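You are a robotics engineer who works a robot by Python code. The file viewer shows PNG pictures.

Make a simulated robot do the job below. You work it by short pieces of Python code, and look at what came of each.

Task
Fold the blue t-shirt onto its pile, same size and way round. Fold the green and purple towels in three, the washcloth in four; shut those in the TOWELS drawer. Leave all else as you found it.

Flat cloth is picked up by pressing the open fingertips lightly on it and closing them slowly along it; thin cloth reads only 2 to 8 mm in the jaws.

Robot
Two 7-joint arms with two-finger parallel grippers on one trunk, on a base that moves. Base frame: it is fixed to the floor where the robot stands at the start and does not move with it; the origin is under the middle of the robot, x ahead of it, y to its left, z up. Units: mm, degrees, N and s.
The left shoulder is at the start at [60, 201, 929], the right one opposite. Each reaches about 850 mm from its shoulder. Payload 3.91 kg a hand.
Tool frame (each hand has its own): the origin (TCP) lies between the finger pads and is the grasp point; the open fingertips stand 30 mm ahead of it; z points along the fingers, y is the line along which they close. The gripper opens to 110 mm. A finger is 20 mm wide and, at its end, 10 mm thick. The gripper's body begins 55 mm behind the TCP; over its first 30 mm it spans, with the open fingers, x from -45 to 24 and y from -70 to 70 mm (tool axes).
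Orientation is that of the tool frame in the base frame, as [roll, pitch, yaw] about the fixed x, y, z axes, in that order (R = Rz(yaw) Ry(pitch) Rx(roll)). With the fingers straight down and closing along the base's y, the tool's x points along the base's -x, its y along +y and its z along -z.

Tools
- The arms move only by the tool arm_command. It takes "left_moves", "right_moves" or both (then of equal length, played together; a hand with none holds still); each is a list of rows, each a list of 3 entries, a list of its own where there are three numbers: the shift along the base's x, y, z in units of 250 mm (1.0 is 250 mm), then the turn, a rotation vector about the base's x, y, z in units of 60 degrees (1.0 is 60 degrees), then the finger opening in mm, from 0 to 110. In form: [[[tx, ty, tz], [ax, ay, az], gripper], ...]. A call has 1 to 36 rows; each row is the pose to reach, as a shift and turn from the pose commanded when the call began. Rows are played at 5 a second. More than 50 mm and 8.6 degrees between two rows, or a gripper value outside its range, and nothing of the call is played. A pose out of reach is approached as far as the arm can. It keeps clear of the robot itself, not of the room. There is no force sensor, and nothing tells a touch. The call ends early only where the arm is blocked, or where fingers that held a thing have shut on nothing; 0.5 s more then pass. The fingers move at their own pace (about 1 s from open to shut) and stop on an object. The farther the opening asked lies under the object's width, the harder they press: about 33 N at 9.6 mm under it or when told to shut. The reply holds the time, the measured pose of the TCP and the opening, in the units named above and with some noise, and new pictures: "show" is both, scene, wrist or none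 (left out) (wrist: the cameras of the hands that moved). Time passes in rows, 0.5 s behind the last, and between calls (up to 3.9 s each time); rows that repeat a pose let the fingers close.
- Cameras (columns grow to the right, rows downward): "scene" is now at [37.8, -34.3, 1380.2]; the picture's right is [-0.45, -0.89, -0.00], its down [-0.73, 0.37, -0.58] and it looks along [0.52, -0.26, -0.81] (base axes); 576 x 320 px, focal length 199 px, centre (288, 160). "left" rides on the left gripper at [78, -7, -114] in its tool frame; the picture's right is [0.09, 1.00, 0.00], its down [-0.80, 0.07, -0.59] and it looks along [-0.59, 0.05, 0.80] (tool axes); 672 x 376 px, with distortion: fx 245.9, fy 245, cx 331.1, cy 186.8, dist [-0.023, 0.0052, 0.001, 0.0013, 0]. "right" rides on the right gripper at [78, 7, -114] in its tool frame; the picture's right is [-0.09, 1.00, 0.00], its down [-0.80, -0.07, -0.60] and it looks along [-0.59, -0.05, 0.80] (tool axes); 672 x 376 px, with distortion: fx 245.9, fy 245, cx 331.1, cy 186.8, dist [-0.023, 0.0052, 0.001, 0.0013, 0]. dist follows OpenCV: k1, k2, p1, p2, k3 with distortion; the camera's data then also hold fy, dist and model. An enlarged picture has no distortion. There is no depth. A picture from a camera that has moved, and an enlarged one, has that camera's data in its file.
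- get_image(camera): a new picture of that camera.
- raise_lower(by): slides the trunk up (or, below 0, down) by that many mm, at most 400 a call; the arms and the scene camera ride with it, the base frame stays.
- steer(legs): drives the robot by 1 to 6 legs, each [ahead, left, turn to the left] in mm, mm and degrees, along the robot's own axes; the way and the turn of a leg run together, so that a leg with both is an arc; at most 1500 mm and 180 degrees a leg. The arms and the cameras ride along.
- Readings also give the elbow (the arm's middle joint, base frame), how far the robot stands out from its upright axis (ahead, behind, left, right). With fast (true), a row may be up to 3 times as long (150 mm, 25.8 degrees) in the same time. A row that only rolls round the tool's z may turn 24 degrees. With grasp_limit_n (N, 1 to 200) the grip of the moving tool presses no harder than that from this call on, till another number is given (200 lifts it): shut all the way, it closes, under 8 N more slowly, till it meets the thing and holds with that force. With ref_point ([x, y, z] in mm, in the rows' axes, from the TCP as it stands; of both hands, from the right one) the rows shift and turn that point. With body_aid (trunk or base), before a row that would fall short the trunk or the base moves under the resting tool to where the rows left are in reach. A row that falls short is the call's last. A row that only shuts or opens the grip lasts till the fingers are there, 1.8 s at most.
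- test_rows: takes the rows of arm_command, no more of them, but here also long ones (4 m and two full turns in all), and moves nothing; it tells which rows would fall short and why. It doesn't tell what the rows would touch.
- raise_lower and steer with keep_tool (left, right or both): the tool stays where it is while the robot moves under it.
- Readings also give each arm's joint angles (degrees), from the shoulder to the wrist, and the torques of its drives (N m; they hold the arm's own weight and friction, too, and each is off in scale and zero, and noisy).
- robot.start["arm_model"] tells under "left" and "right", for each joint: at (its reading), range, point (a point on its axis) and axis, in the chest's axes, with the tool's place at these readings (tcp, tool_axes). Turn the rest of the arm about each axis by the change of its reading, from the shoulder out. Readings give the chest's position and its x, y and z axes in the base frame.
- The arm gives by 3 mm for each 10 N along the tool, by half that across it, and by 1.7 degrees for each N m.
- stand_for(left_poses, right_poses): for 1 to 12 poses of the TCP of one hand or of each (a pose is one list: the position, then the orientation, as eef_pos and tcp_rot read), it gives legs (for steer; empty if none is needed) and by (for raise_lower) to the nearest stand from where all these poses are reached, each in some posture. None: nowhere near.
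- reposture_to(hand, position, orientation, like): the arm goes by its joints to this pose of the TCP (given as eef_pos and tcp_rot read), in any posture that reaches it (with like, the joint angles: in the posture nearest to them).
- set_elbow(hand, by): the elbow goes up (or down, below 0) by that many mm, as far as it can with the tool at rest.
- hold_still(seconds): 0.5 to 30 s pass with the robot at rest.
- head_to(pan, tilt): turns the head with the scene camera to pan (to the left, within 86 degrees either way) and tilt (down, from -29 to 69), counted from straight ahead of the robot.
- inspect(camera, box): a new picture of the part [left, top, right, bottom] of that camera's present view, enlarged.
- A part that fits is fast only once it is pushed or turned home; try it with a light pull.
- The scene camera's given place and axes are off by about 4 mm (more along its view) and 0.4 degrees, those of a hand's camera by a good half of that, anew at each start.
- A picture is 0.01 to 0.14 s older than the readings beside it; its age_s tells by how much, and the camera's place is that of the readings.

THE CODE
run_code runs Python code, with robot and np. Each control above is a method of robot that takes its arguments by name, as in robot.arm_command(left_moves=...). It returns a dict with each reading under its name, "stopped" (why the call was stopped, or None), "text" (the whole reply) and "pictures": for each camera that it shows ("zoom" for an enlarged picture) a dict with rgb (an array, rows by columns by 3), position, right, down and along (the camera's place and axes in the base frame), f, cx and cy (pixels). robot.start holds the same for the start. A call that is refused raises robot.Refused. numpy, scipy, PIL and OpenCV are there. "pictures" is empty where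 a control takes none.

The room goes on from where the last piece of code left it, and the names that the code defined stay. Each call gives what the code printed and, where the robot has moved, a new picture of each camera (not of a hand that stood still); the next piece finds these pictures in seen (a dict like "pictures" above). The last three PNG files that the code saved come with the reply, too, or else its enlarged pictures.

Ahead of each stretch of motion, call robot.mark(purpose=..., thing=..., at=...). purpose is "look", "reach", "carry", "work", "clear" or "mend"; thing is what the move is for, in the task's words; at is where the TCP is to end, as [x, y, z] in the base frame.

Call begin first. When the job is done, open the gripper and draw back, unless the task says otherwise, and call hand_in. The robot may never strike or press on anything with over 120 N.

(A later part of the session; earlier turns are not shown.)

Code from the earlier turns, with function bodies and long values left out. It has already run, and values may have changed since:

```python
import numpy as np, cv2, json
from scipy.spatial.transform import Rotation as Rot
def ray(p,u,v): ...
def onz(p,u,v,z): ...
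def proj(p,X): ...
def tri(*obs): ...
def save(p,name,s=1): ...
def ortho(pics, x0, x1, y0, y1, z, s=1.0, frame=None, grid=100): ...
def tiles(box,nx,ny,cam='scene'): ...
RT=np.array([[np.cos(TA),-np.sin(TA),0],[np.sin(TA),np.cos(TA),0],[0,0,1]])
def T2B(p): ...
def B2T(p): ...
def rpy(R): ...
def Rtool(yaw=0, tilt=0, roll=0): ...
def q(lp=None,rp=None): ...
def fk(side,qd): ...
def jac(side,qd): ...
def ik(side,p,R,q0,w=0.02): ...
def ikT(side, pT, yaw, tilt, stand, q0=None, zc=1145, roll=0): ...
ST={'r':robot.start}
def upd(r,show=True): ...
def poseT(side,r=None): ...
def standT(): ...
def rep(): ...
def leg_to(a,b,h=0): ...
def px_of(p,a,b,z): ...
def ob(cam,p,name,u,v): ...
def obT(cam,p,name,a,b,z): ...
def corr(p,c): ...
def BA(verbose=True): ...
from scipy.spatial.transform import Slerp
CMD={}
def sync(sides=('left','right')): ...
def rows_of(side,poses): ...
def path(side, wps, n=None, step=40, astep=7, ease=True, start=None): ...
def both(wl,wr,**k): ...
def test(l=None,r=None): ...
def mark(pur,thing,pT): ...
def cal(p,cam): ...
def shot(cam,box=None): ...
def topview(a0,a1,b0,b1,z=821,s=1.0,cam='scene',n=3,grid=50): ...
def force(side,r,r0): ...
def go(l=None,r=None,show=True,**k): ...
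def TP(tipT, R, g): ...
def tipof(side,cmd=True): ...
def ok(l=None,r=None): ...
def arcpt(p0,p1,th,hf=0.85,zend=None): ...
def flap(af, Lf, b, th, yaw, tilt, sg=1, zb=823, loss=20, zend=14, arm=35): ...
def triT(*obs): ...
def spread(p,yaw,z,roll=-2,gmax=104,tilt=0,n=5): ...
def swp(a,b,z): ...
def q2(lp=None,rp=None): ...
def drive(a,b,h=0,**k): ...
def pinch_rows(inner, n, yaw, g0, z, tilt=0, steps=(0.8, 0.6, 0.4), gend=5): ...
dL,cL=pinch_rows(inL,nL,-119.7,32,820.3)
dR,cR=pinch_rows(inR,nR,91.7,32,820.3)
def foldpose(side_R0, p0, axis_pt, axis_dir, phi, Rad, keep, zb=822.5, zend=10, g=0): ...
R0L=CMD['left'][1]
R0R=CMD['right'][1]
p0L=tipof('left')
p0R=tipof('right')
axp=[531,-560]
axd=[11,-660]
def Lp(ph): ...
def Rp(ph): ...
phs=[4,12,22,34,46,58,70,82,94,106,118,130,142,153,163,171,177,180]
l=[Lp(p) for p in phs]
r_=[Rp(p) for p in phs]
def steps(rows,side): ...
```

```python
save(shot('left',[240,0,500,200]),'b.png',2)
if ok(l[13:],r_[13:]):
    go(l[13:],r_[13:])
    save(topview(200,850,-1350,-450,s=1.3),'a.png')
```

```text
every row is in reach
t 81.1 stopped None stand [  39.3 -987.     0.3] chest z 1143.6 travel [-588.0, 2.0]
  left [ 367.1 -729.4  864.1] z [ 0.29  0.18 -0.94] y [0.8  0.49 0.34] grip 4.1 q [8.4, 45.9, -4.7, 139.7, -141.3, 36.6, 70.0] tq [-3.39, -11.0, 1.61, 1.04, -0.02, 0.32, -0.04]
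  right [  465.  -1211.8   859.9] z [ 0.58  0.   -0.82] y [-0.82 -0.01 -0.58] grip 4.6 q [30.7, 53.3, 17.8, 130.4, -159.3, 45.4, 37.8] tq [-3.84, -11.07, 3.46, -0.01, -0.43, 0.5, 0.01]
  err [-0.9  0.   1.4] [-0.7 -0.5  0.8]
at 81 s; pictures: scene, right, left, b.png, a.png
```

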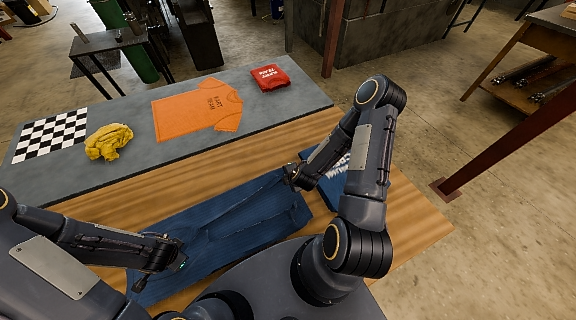

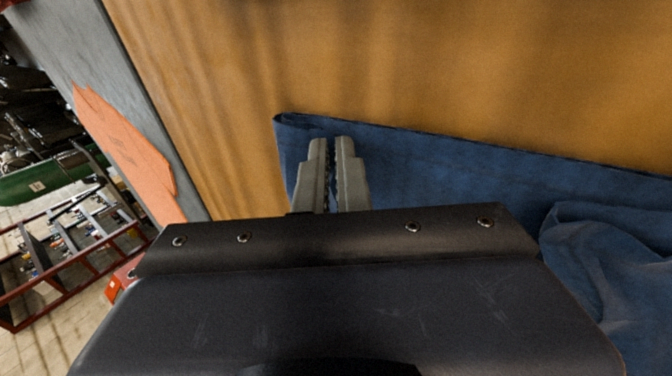

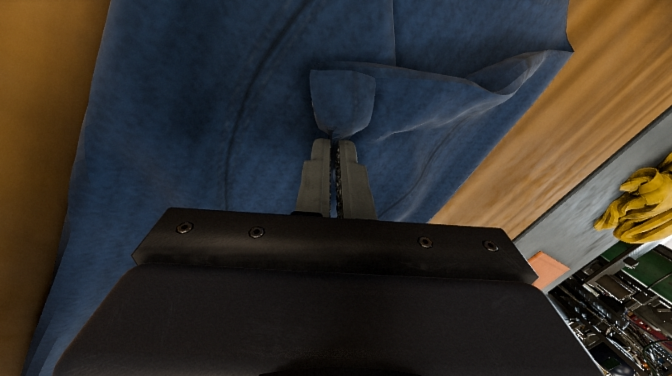

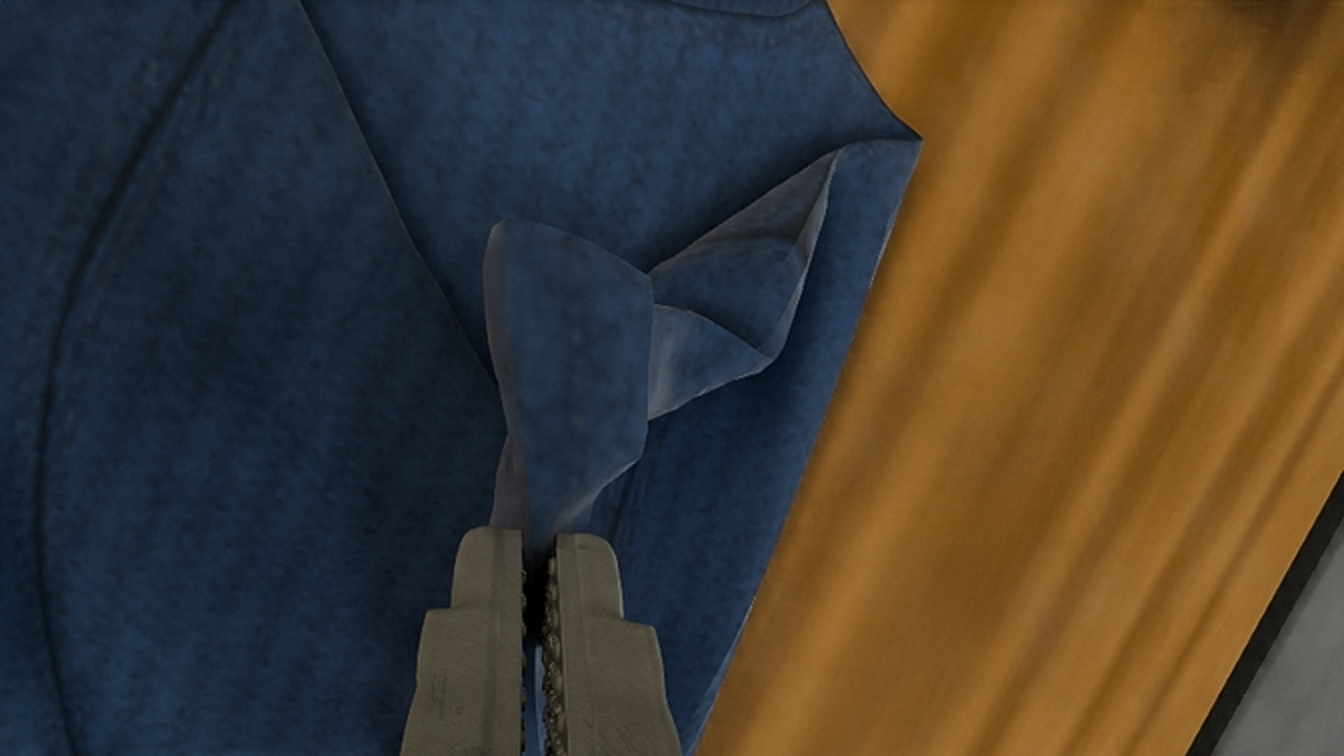

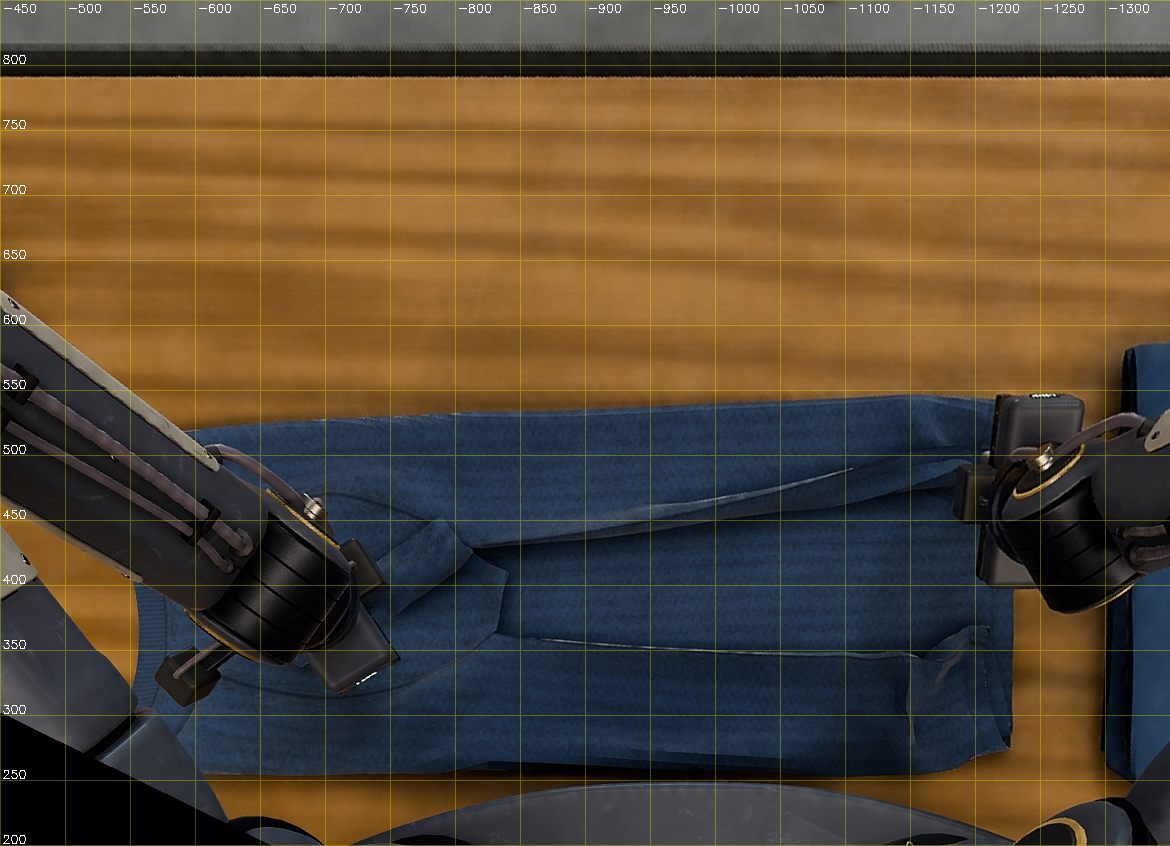

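```python
def release_brush(side,dirv,dist=38,g=30,up=70,Rend=None,zb=831):
    p=tipof(side);R=CMD[side][1];y=(RT.T@R)[:,1];dirv=np.array([*dirv,0.]);y=y*np.sign(y@dirv)
    Rend=R if Rend is None else Rend
    o=p-y*2
    w=[TP(o+y*g/2,R,g)]
    S=Slerp([0,1],Rot.from_matrix([R,Rend]))
    for f,dz,fr in ((0.0,0,0),(0.35,0,.1),(0.7,0,.25),(1.0,2,.4),(1.2,25,.7),(1.25,up,1)):
        Rk=S(fr).as_matrix();yk=(RT.T@Rk)[:,1];yk=yk*np.sign(yk@dirv)
        oo=o+dirv*dist*f;oo[2]=zb+dz
        w.append(TP(oo+yk*g/2,Rk,g))
    return w
l=release_brush('left',[-0.85,-0.52],Rend=Rtool(-60),zb=834);r_=release_brush('right',[-1,0],Rend=Rtool(90,0,-15),zb=830)
print((RT.T@Rtool(90,0,-15))[:,2],steps(l,'left'),steps(r_,'right'))
if ok(l,r_):
    mark('clear','blue t-shirt',l[-1][0]);go(l,r_)
    save(topview(200,850,-1350,-450,s=1.3),'a.png')
```

```text
[ 0.25881905 -0.         -0.96592583] (np.float64(46.7), np.float64(6.0)) (np.float64(47.5), np.float64(6.0))
every row is in reach
t 84.4 stopped None stand [  39.4 -987.     0.3] chest z 1143.8 travel [-588.0, 2.0]
  left [ 324.7 -754.9  933.9] z [ 0.  0. -1.] y [0.87 0.5  0.  ] grip 30.1 q [-45.1, 44.6, -62.6, 139.6, -122.4, -22.4, 57.2] tq [-3.71, -8.72, -1.3, -0.12, -0.2, -0.08, 0.01]
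  right [  414.3 -1211.5   925.7] z [ 0.26  0.   -0.97] y [-0.97 -0.   -0.26] grip 29.5 q [0.1, 31.4, -7.1, 132.6, -96.3, 14.1, -4.1] tq [-3.2, -8.68, 1.89, -1.96, -0.09, 0.0, 0.04]
  err [-0.2  0.4 -0.1] [-0.4 -0.3  0.6]
at 84 s; pictures: scene, right, left, a.png
```

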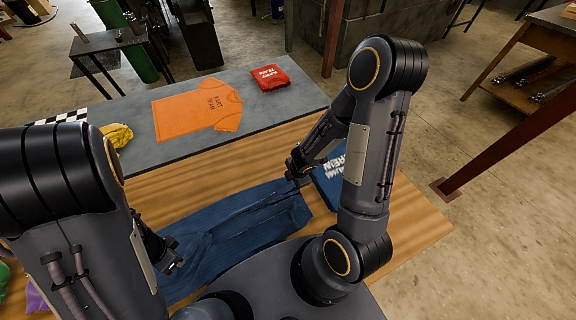

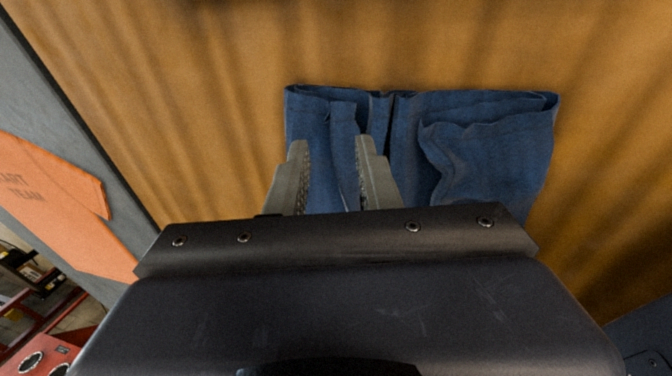

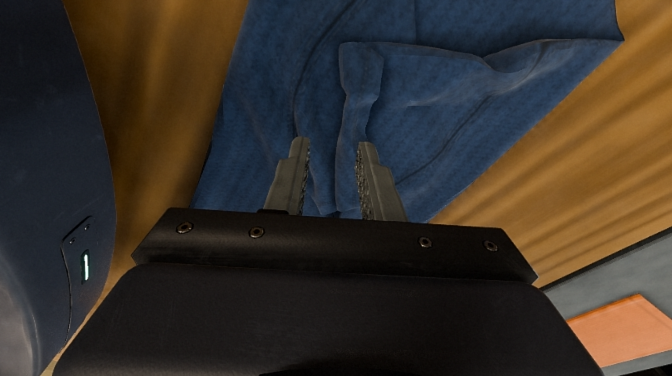

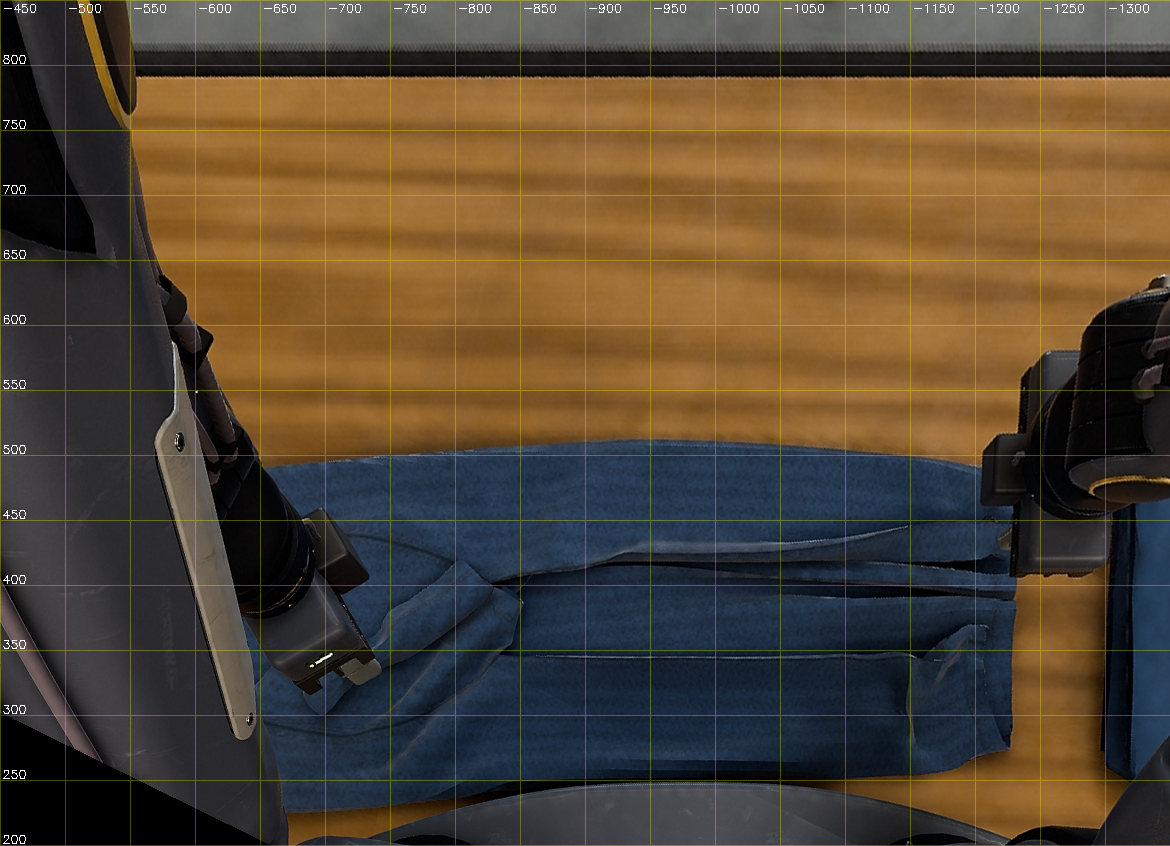

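```python
mark('mend','blue t-shirt',[325,-1255,925])
drive(-50,-1025,0.3)
save(topview(150,650,-1350,-450,s=1.4),'a.png')
save(topview(220,560,-1300,-1000,z=826,s=3,cam='right',grid=20),'b.png')
```

```text
t 86.2 stopped None stand [  -49.5 -1019.      0. ] chest z 1143.8 travel [-588.0, 2.0]
  left [ 235.1 -792.   933.7] z [ 0.  0. -1.] y [0.87 0.5  0.  ] grip 30.1 q [-45.1, 44.8, -62.7, 139.5, -122.5, -22.6, 57.4] tq [-2.28, -8.61, -1.08, -0.61, -0.05, -0.02, -0.11]
  right [  325.6 -1248.5   925.5] z [ 0.26  0.   -0.97] y [-0.97 -0.   -0.26] grip 29.5 q [0.1, 31.4, -7.1, 132.5, -96.3, 14.1, -4.1] tq [-3.28, -8.77, 1.88, -2.07, -0.02, -0.03, -0.02]
at 86 s; pictures: scene, right, left, a.png, b.png
```

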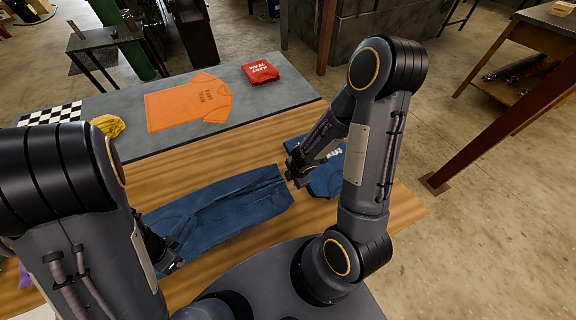

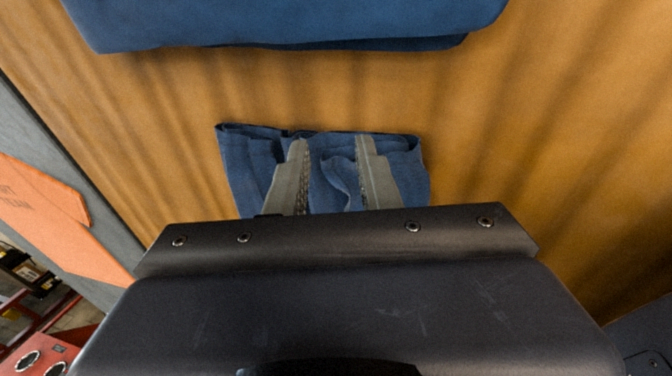

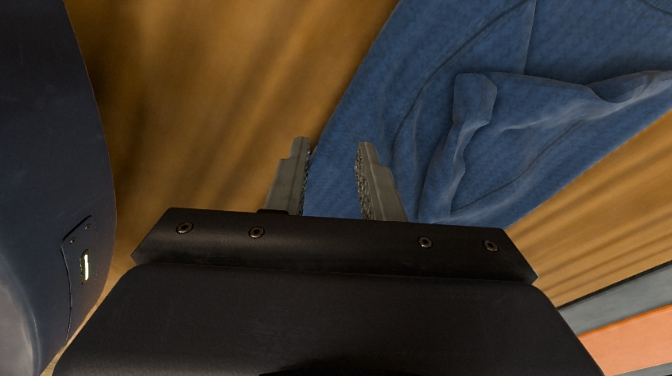

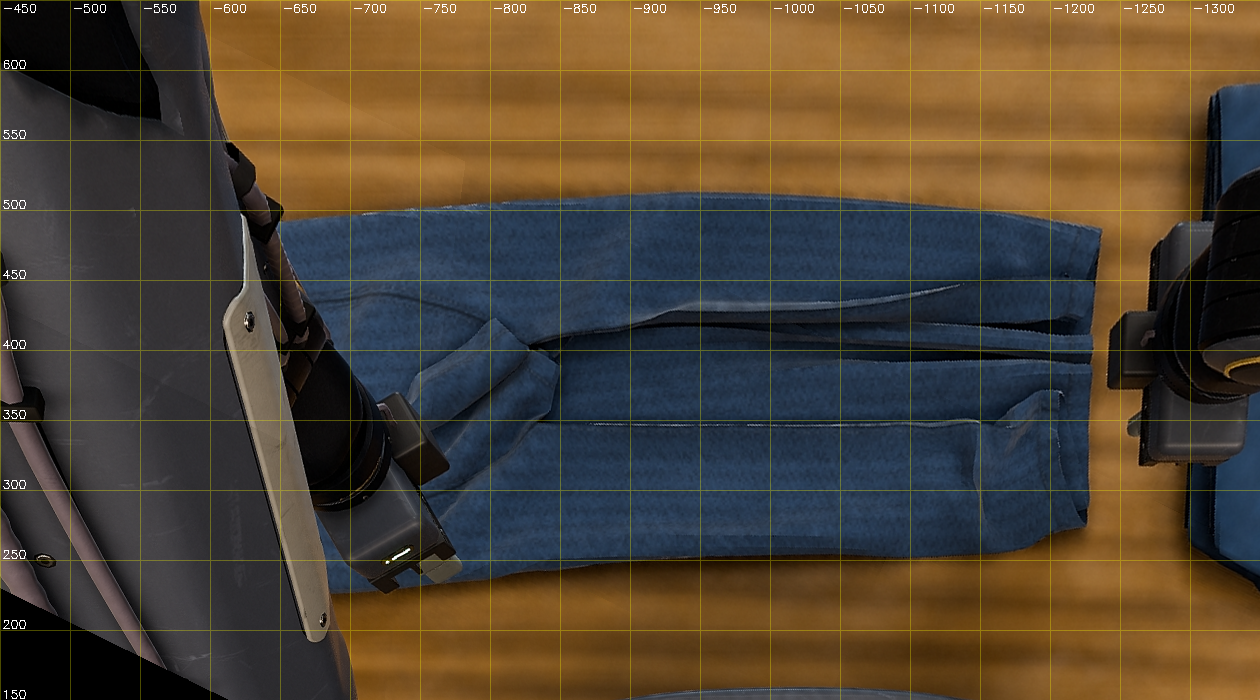

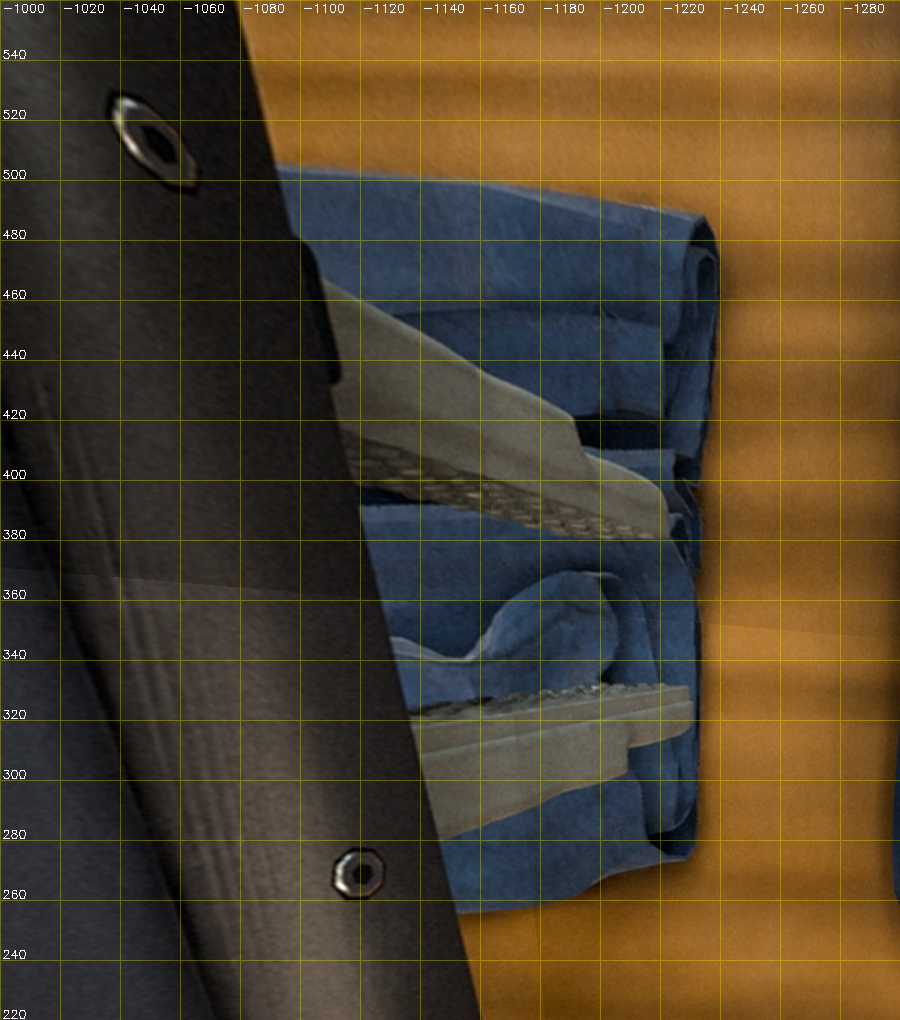

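```python
save(topview(200,540,-900,-520,z=830,s=3,cam='left',grid=20),'a.png')
save(shot('left',[380,20,672,240]),'b.png',2)
```

```text
at 86 s; pictures: a.png, b.png
```

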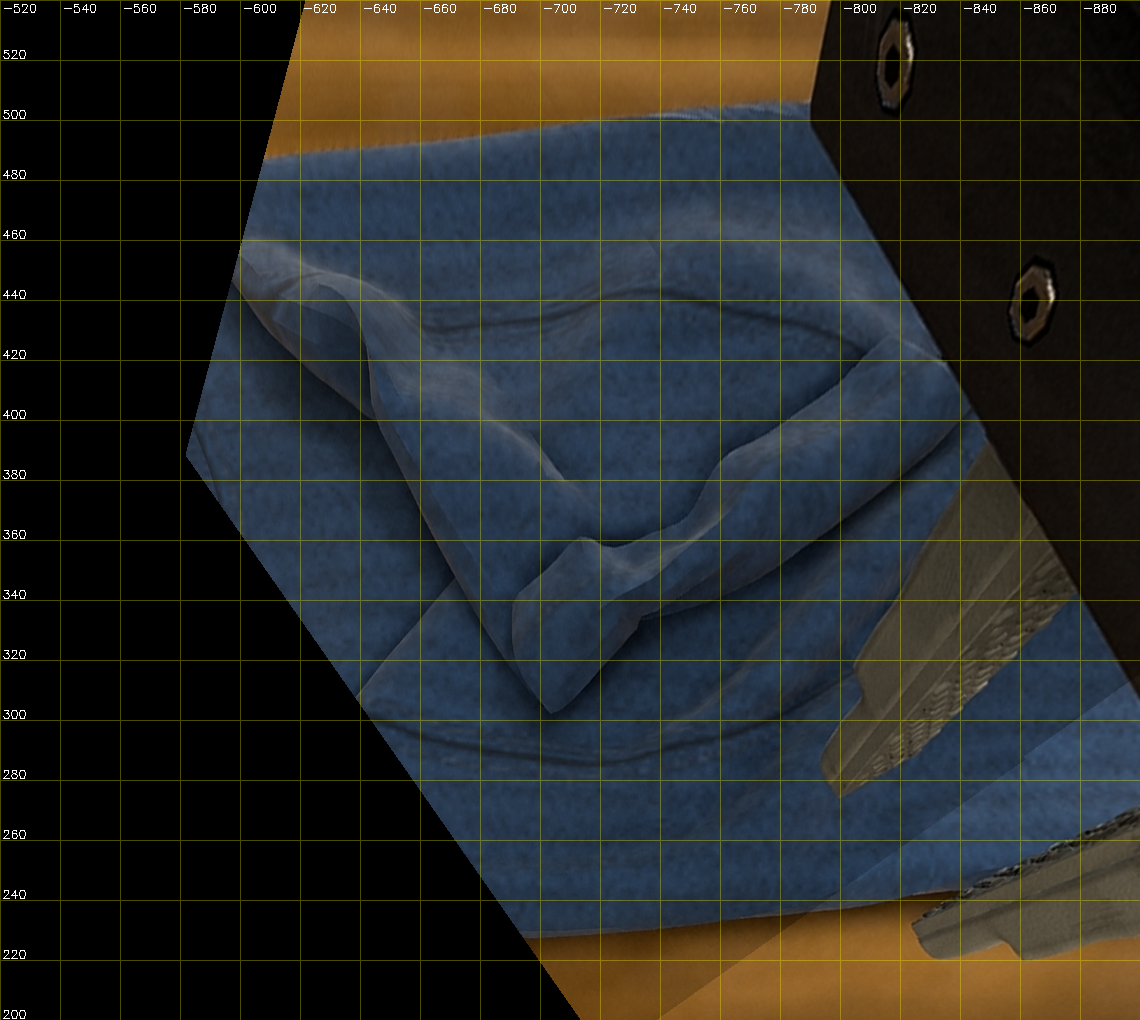

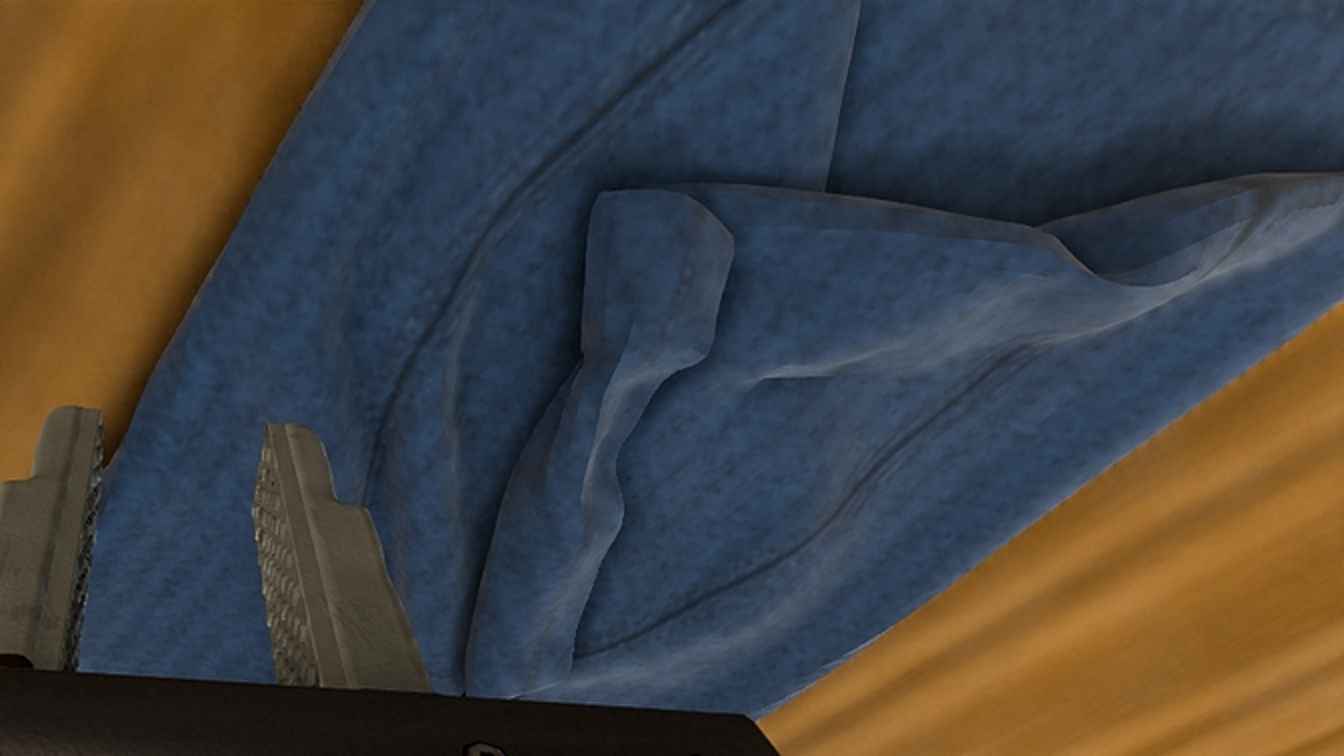

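```python
def stroke(p0,p1,yaw,sg,z,gmax=104,n=6,roll=2):
    # holding finger (on side sg of tool y) goes p0->p1 pressing at z, the other opens away a little higher
    R=Rtool(yaw,0,-roll*sg);y=(RT.T@R)[:,1]*sg;p0=np.array(p0,float);p1=np.array(p1,float)
    return R,[TP(np.array([*(p0+(p1-p0)*f),z])-y*gmax*f/2,R,gmax*f) for f in np.arange(1,n+1)/n]
pl_=[392,-724];pr_=[471,-1203]
RL,l2=stroke(pl_,pl_,-62,1,824.6,gmax=96);RR,r2=stroke(pr_,[527,-1198],90,-1,822.6,gmax=106)
l,r_=both([TP([370,-733,885],RL,0),TP([*pl_,855],RL,0),TP([*pl_,824.8],RL,0)],[TP([445,-1212,880],RR,0),TP([*pr_,853],RR,0),TP([*pr_,822.8],RR,0)],step=30)
if ok(l+l2,r_+r2):
    mark('mend','blue t-shirt',r_[-1][0]);r0=ST['r'];res=go(l,r_)
    save(np.concatenate([shot('left',[180,20,480,212])['rgb'],shot('right',[180,20,480,212])['rgb']],1),'a.png')
```

```text
every row is in reach
t 88.2 stopped None stand [  -49.5 -1019.      0. ] chest z 1144.4 travel [-588.0, 2.0]
  left [ 392.6 -723.4  855.8] z [-0.03 -0.02 -1.  ] y [ 0.88  0.47 -0.03] grip 0.0 q [-20.8, 65.9, -56.3, 102.0, -125.6, -38.3, 61.5] tq [-4.09, -12.75, -2.46, -1.84, -0.16, 0.0, -0.04]
  right [  471.6 -1202.9   854.1] z [-0.03  0.   -1.  ] y [-1.   -0.    0.03] grip 0.0 q [9.1, 60.3, 12.0, 86.1, -45.5, 45.1, -56.8] tq [-4.78, -13.56, 2.82, -3.08, -0.11, -0.06, 0.0]
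  err [-0.3  0.1  1. ] [-0.5  0.1  1.3]
at 88 s; pictures: scene, right, left, a.png
```

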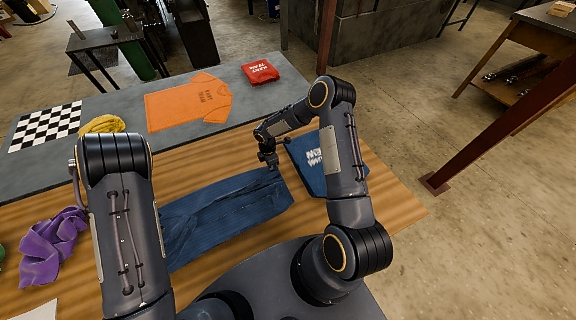

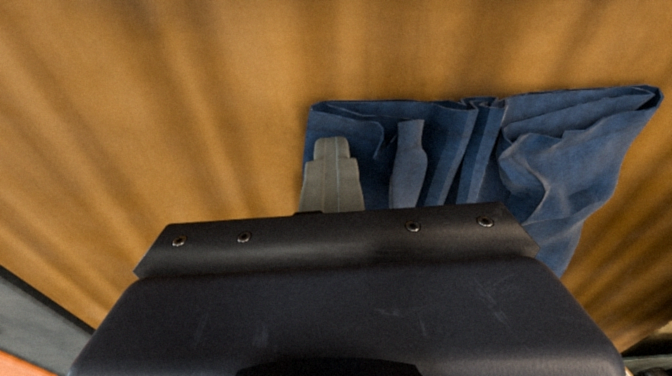

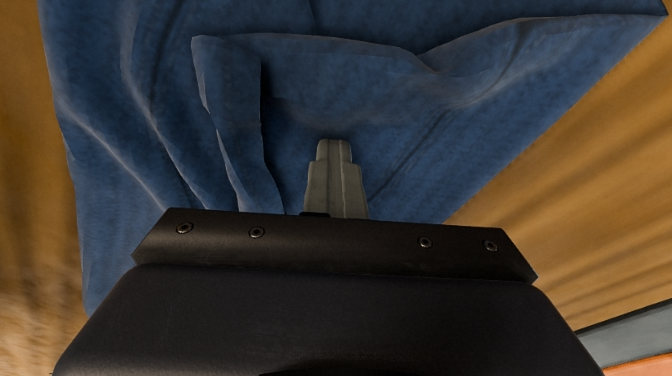

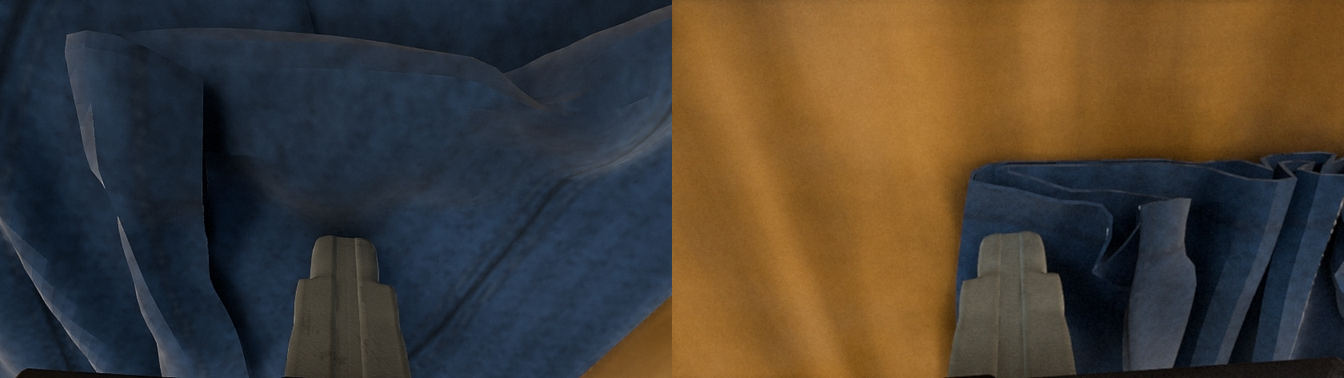

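```python
res=go(l2+[l2[-1]],r2+[r2[-1]])
save(np.concatenate([shot('left',[100,0,560,230])['rgb'],shot('right',[200,30,672,240])['rgb']],1),'a.png')
save(topview(150,650,-1350,-450,s=1.4),'b.png')
```

```text
t 90.1 stopped None stand [  -49.4 -1018.9     0. ] chest z 1144.2 travel [-588.0, 2.0]
  left [ 352.3 -745.7  857.3] z [-0.02 -0.01 -1.  ] y [ 0.88  0.47 -0.03] grip 95.9 q [-23.9, 62.3, -53.7, 112.1, -121.6, -31.2, 56.7] tq [-4.91, -11.61, -1.26, -0.34, -0.28, -0.56, -0.08]
  right [  474.9 -1197.9   854. ] z [-0.04  0.   -1.  ] y [-1.   -0.    0.04] grip 105.6 q [8.5, 60.9, 12.2, 85.1, -45.2, 45.9, -56.8] tq [-5.61, -15.32, 3.66, -2.82, 0.02, -0.07, 0.04]
  err [1.7 0.4 1. ] [-0.2  0.1 -0.4]
at 90 s; pictures: scene, right, left, a.png, b.png
```

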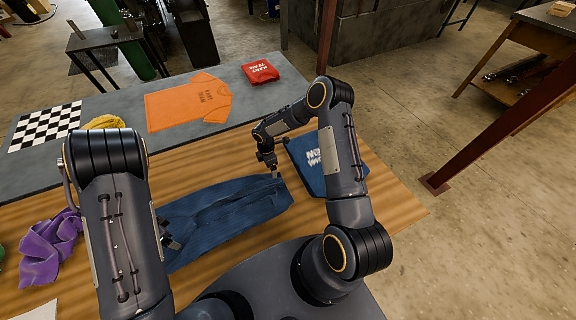

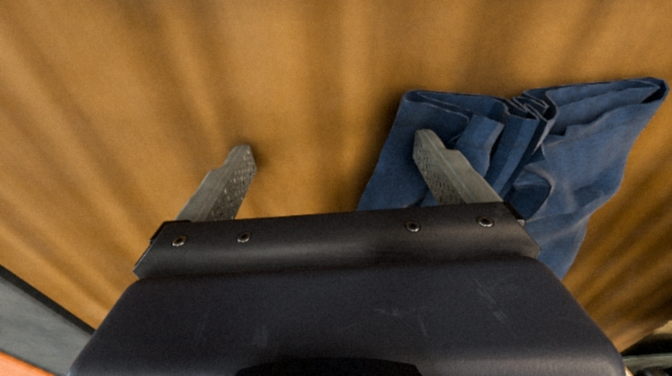

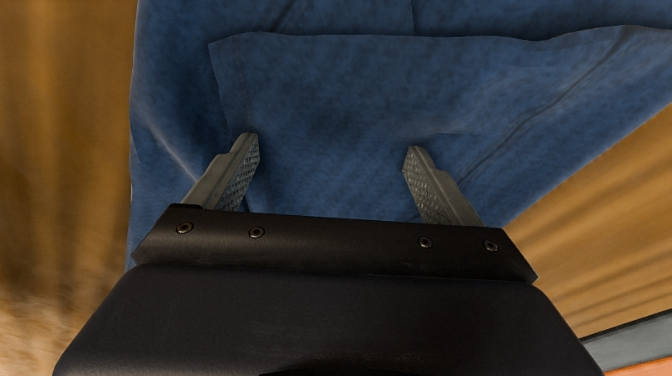

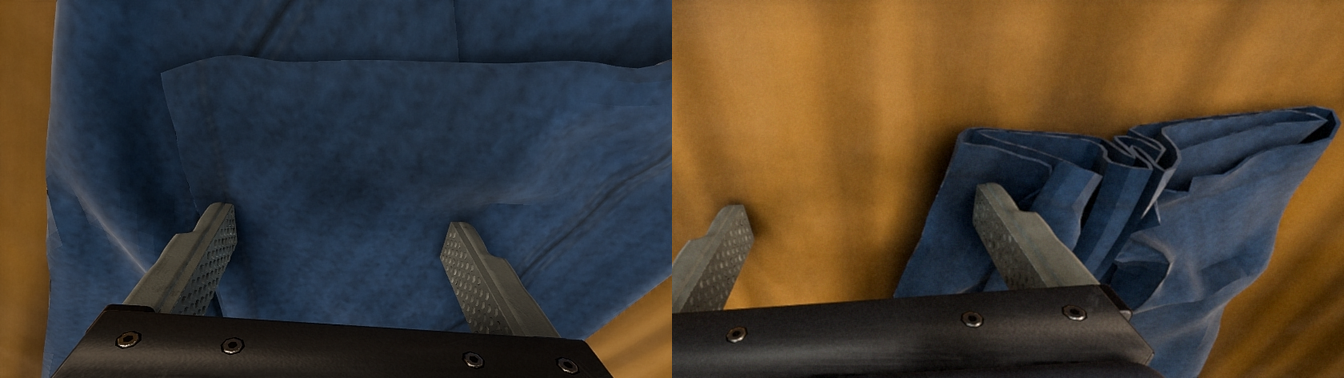

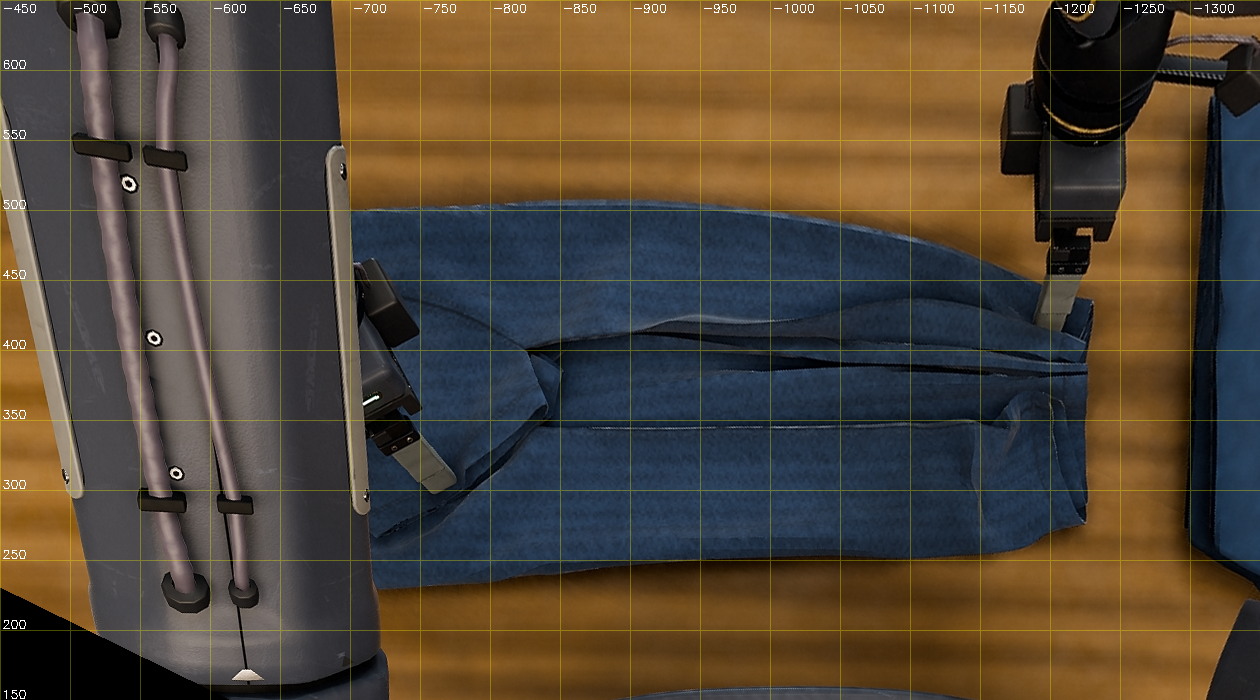

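```python
R=Rtool(90,0,-1.5);y=(RT.T@R)[:,1]
sw=tipof('right')+(RT.T@CMD['right'][1])[:,1]*53;print(sw)
def swp(a,b,z): return TP(np.array([a,b,z])-y*53,R,106)
r_=[swp(sw[0],sw[1],823.0)]+[swp(a,b,823.0) for a,b in zip(np.linspace(sw[0],528,7)[1:],np.linspace(sw[1],-1200,7)[1:])]
if ok(None,r_):
    mark('mend','blue t-shirt',r_[-1][0]);go(None,r_)
    save(topview(150,650,-1350,-450,s=1.4),'a.png')
    save(shot('right',[300,30,672,240]),'b.png',2)
```

```text
[  421.06457234 -1198.           826.29934665]
every row is in reach
t 92.0 stopped None stand [  -49.5 -1019.      0. ] chest z 1144.2 travel [-588.0, 2.0]
  left [ 351.8 -745.7  857.2] z [-0.02 -0.01 -1.  ] y [ 0.88  0.47 -0.03] grip 95.9 q [-23.9, 62.3, -53.7, 112.2, -121.5, -31.2, 56.7] tq [-4.13, -11.75, -1.39, -0.2, -0.22, -0.42, -0.08]
  right [  579.2 -1199.9   855.1] z [ 0.01  0.   -1.  ] y [-1.   -0.   -0.01] grip 105.8 q [7.5, 72.3, 15.1, 57.0, -42.0, 57.2, -68.0] tq [-6.15, -16.61, 3.02, -3.92, -0.25, -0.57, 0.05]
  err [1.2 0.3 0.9] [-1.   0.1  0.7]
at 92 s; pictures: scene, right, a.png, b.png
```

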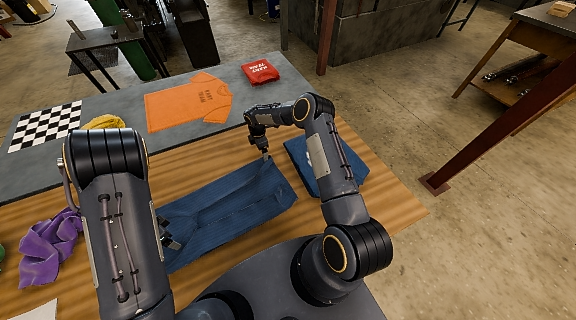

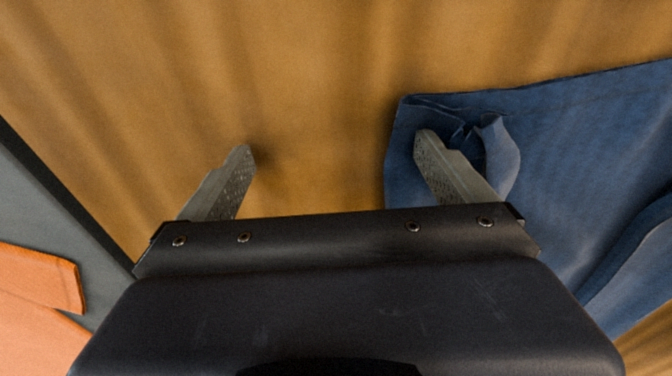

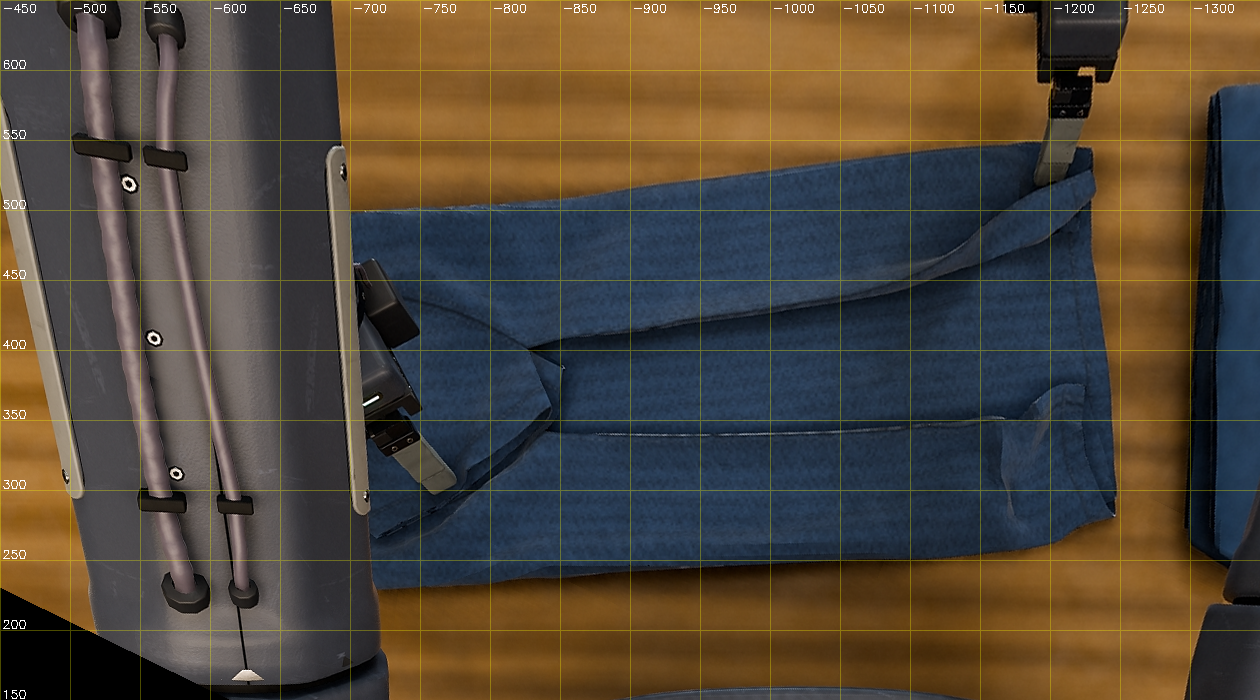

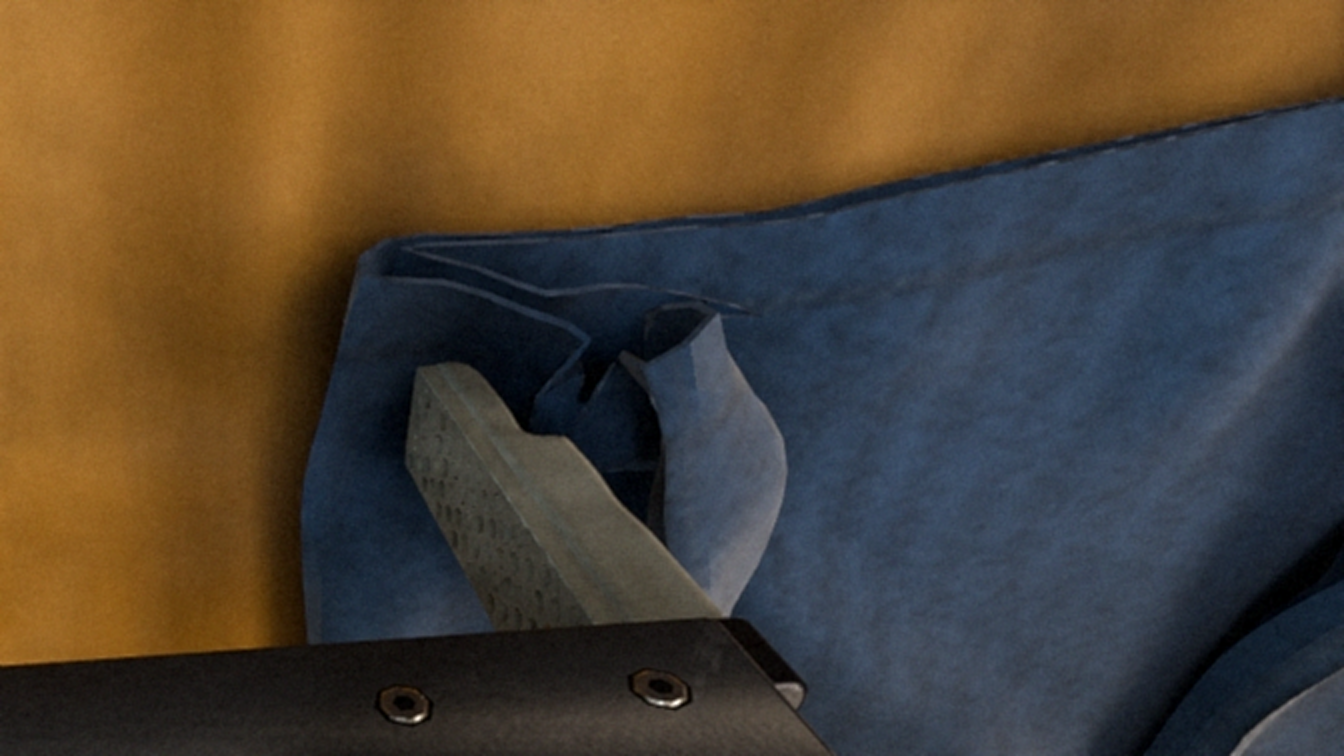

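```python
l,r_=both([TP([352,-748,870],Rtool(-60),90),TP([320,-960,930],Rtool(-25),50),TP([300,-1195,880],Rtool(4),36)],
          [TP([580,-1200,850],Rtool(90,0,-1),106),TP([560,-1198,885],Rtool(90,0,2),70),TP([520,-1195,880],Rtool(90,0,8),8)],step=40)
if ok(l,r_):
    mark('reach','blue t-shirt',l[-1][0]);go(l,r_)
    save(topview(150,650,-1350,-450,s=1.4),'a.png')
    save(topview(400,600,-1290,-1090,z=828,s=3.5,cam='right',grid=20),'b.png')
    save(topview(220,420,-1290,-1090,z=828,s=3.5,cam='left',grid=20),'c.png')
```

```text
left hand would fall short: row 14, 15, 16 (row 14: the arm would meet the other arm; short by 18.0 mm and 2.0 degrees; another posture of the arm reaches the last pose; with body_aid the robot looks for a place from which the rows are in reach)
at 92 s; pictures: scene
```

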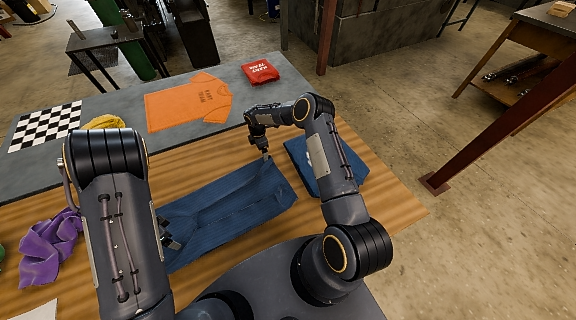

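```python
print(ST['r']['left_elbow'],B2T(ST['r']['left_elbow']),B2T(ST['r']['right_elbow']))
def segd(a,b,c,d):
    t=np.linspace(0,1,15)[:,None];P=a+(b-a)*t;Q=c+(d-c)*t
    return np.linalg.norm(P[:,None]-Q[None],axis=-1).min()
def chain(side,q):
    p,R,pts,_=fk(side,q);return [pts[1],pts[3],pts[5],p]
def armgap(ql,qr):
    A=chain('left',ql);B=chain('right',qr)
    return min(segd(A[i],A[i+1],B[j],B[j+1]) for i in range(3) for j in range(3))
def ikP(side,pose,stand,q0,zc=1144):
    Rs=Rot.from_euler('z',stand[2],degrees=True).as_matrix()
    p=Rs.T@(np.array(pose[0],float)-np.array([stand[0],stand[1],zc])); R=Rs.T@RT.T@pose[1]
    return ik(side,p,R,np.array(q0,float))
qL0=[5,50,0,80,-25,50,5];qR0=[5,60,5,70,-25,55,20]
for st in [(-50,-1019,0),(-50,-1100,0),(-50,-1180,0),(-30,-1019,0),(-30,-950,0)]:
    for nm,pl,pr in [('hem',[300,-1215,822],[520,-1200,822]),('top',[280,-900,1120],[500,-885,1120]),('end',[255,-600,835],[475,-585,835])]:
        ql,el=ikP('left',TP(pl,Rtool(4),0),st,qL0);qr,er=ikP('right',TP(pr,Rtool(4),0),st,qR0)
        print(st,nm,ql.round(),round(el),qr.round(),round(er),'gap',round(armgap(ql,qr)))
```

```text
[578.0, -873.0, 1333.0] [ 282.89185485 -881.53967492 1333.        ] [  328.71189708 -1299.05676886  1227.        ]
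(-50, -1019, 0) hem [-53.  78.  -5.  79. -12.  39.  66.] 0 [  3.  65.   2.  74. -32.  45.  18.] 0 gap 149
(-50, -1019, 0) top [-16.   8.  14. 114. -21.  70.  43.] 0 [-36.  69.   8.  28. -23.  96.  36.] 0 gap 131
(-50, -1019, 0) end [ 35.  35. -10. 118. -33.  17.  -8.] 0 [-50. 110.  13.   5. -27.  61.  51.] 101 gap 168
(-50, -1100, 0) hem [-50.  71.  -9.  95. -10.  29.  59.] 0 [ -6.  69.   2.  71. -31.  47.  26.] 0 gap 160
(-50, -1100, 0) top [ -5.   1.  10. 116. -21.  70.  28.] 0 [-43.  83.   9.   5. -23. 102.  37.] 20 gap 134
(-50, -1100, 0) end [ 49.  36.  -2. 106. -27.  26. -24.] 0 [-53. 112.  17.   5. -30.  53.  54.] 151 gap 176
(-50, -1180, 0) hem [-45.  66. -14. 107.  -8.  20.  50.] 0 [-14.  74.   3.  65. -29.  50.  32.] 0 gap 157
(-50, -1180, 0) top [  3.  -3.   3. 114. -21.  70.  11.] 0 [-47.  85.  11.   5. -24.  94.  42.] 56 gap 147
(-50, -1180, 0) end [ 58.  39.   2.  91. -22.  35. -37.] 0 [-56. 113.  21.   5. -34.  45.  58.] 204 gap 186
(-30, -1019, 0) hem [-55.  78.  -5.  82. -11.  37.  67.] 0 [  2.  62.   2.  80. -33.  42.  20.] 0 gap 145
(-30, -1019, 0) top [-16.   5.  16. 117. -20.  70.  45.] 0 [-36.  64.   9.  38. -23.  92.  39.] 0 gap 141
(-30, -1019, 0) end [ 36.  33. -11. 121. -34.  15.  -9.] 0 [-51. 111.  13.   5. -26.  63.  52.] 93 gap 172
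(-30, -950, 0) hem [-57.  85.  -1.  65. -13.  47.  71.] 0 [ 10.  60.   2.  79. -33.  43.  12.] 0 gap 136
(-30, -950, 0) top [-26.  14.  17. 113. -20.  69.  56.] 0 [-30.  54.  10.  54. -24.  86.  37.] 0 gap 134
(-30, -950, 0) end [ 16.  36. -23. 129. -33.   6.   2.] 0 [-48. 110.  11.   5. -25.  71.  49.] 53 gap 165
at 92 s; pictures: none, as the robot has not moved
```

```python
Lup=TP([352,-748,880],Rtool(-60),90);Rup=TP([575,-1200,870],Rtool(90),100)
for nm,yl,tl,yr,tr in [('a',4,0,4,0),('b',4,10,4,0),('c',4,20,4,0),('d',4,10,4,-10),('e',-176,10,4,0),('f',4,10,90,0)]:
    print(nm,yl,tl,yr,tr)
    l=[Lup,TP([380,-850,950],Rtool(-30 if yl>-90 else -120),50),TP([300,-1215,880],Rtool(yl,tl),36),TP([300,-1215,822],Rtool(yl,tl),36)]
    r_=[Rup,TP([540,-1200,880],Rtool((yr+90)/2,tr),50),TP([520,-1205,880],Rtool(yr,tr),36),TP([520,-1205,822],Rtool(yr,tr),36)]
    test(l,r_)
```

```text
a 4 0 4 0
left hand would fall short: row 3, 4 (row 3: the arm would meet the other arm; short by 94.0 mm and 8.0 degrees; another posture of the arm reaches the last pose; with body_aid the robot looks for a place from which the rows are in reach)
b 4 10 4 0
left hand would fall short: row 3, 4 (row 3: the arm would meet the robot's body; short by 94.0 mm and 8.0 degrees; another posture of the arm reaches the last pose; with body_aid the robot looks for a place from which the rows are in reach)
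c 4 20 4 0
left hand would fall short: row 3, 4 (row 3: the arm would meet the robot's body; short by 100.0 mm and 10.0 degrees; another posture of the arm reaches the last pose; with body_aid the robot looks for a place from which the rows are in reach)
d 4 10 4 -10
left hand would fall short: row 3, 4 (row 3: the arm would meet the robot's body; short by 94.0 mm and 8.0 degrees; another posture of the arm reaches the last pose; with body_aid the robot looks for a place from which the rows are in reach)
e -176 10 4 0
every row is in reach
f 4 10 90 0
left hand would fall short: row 3, 4 (row 3: the arm would meet the robot's body; short by 94.0 mm and 8.0 degrees; another posture of the arm reaches the last pose; with body_aid the robot looks for a place from which the rows are in reach)
at 92 s; pictures: scene
```

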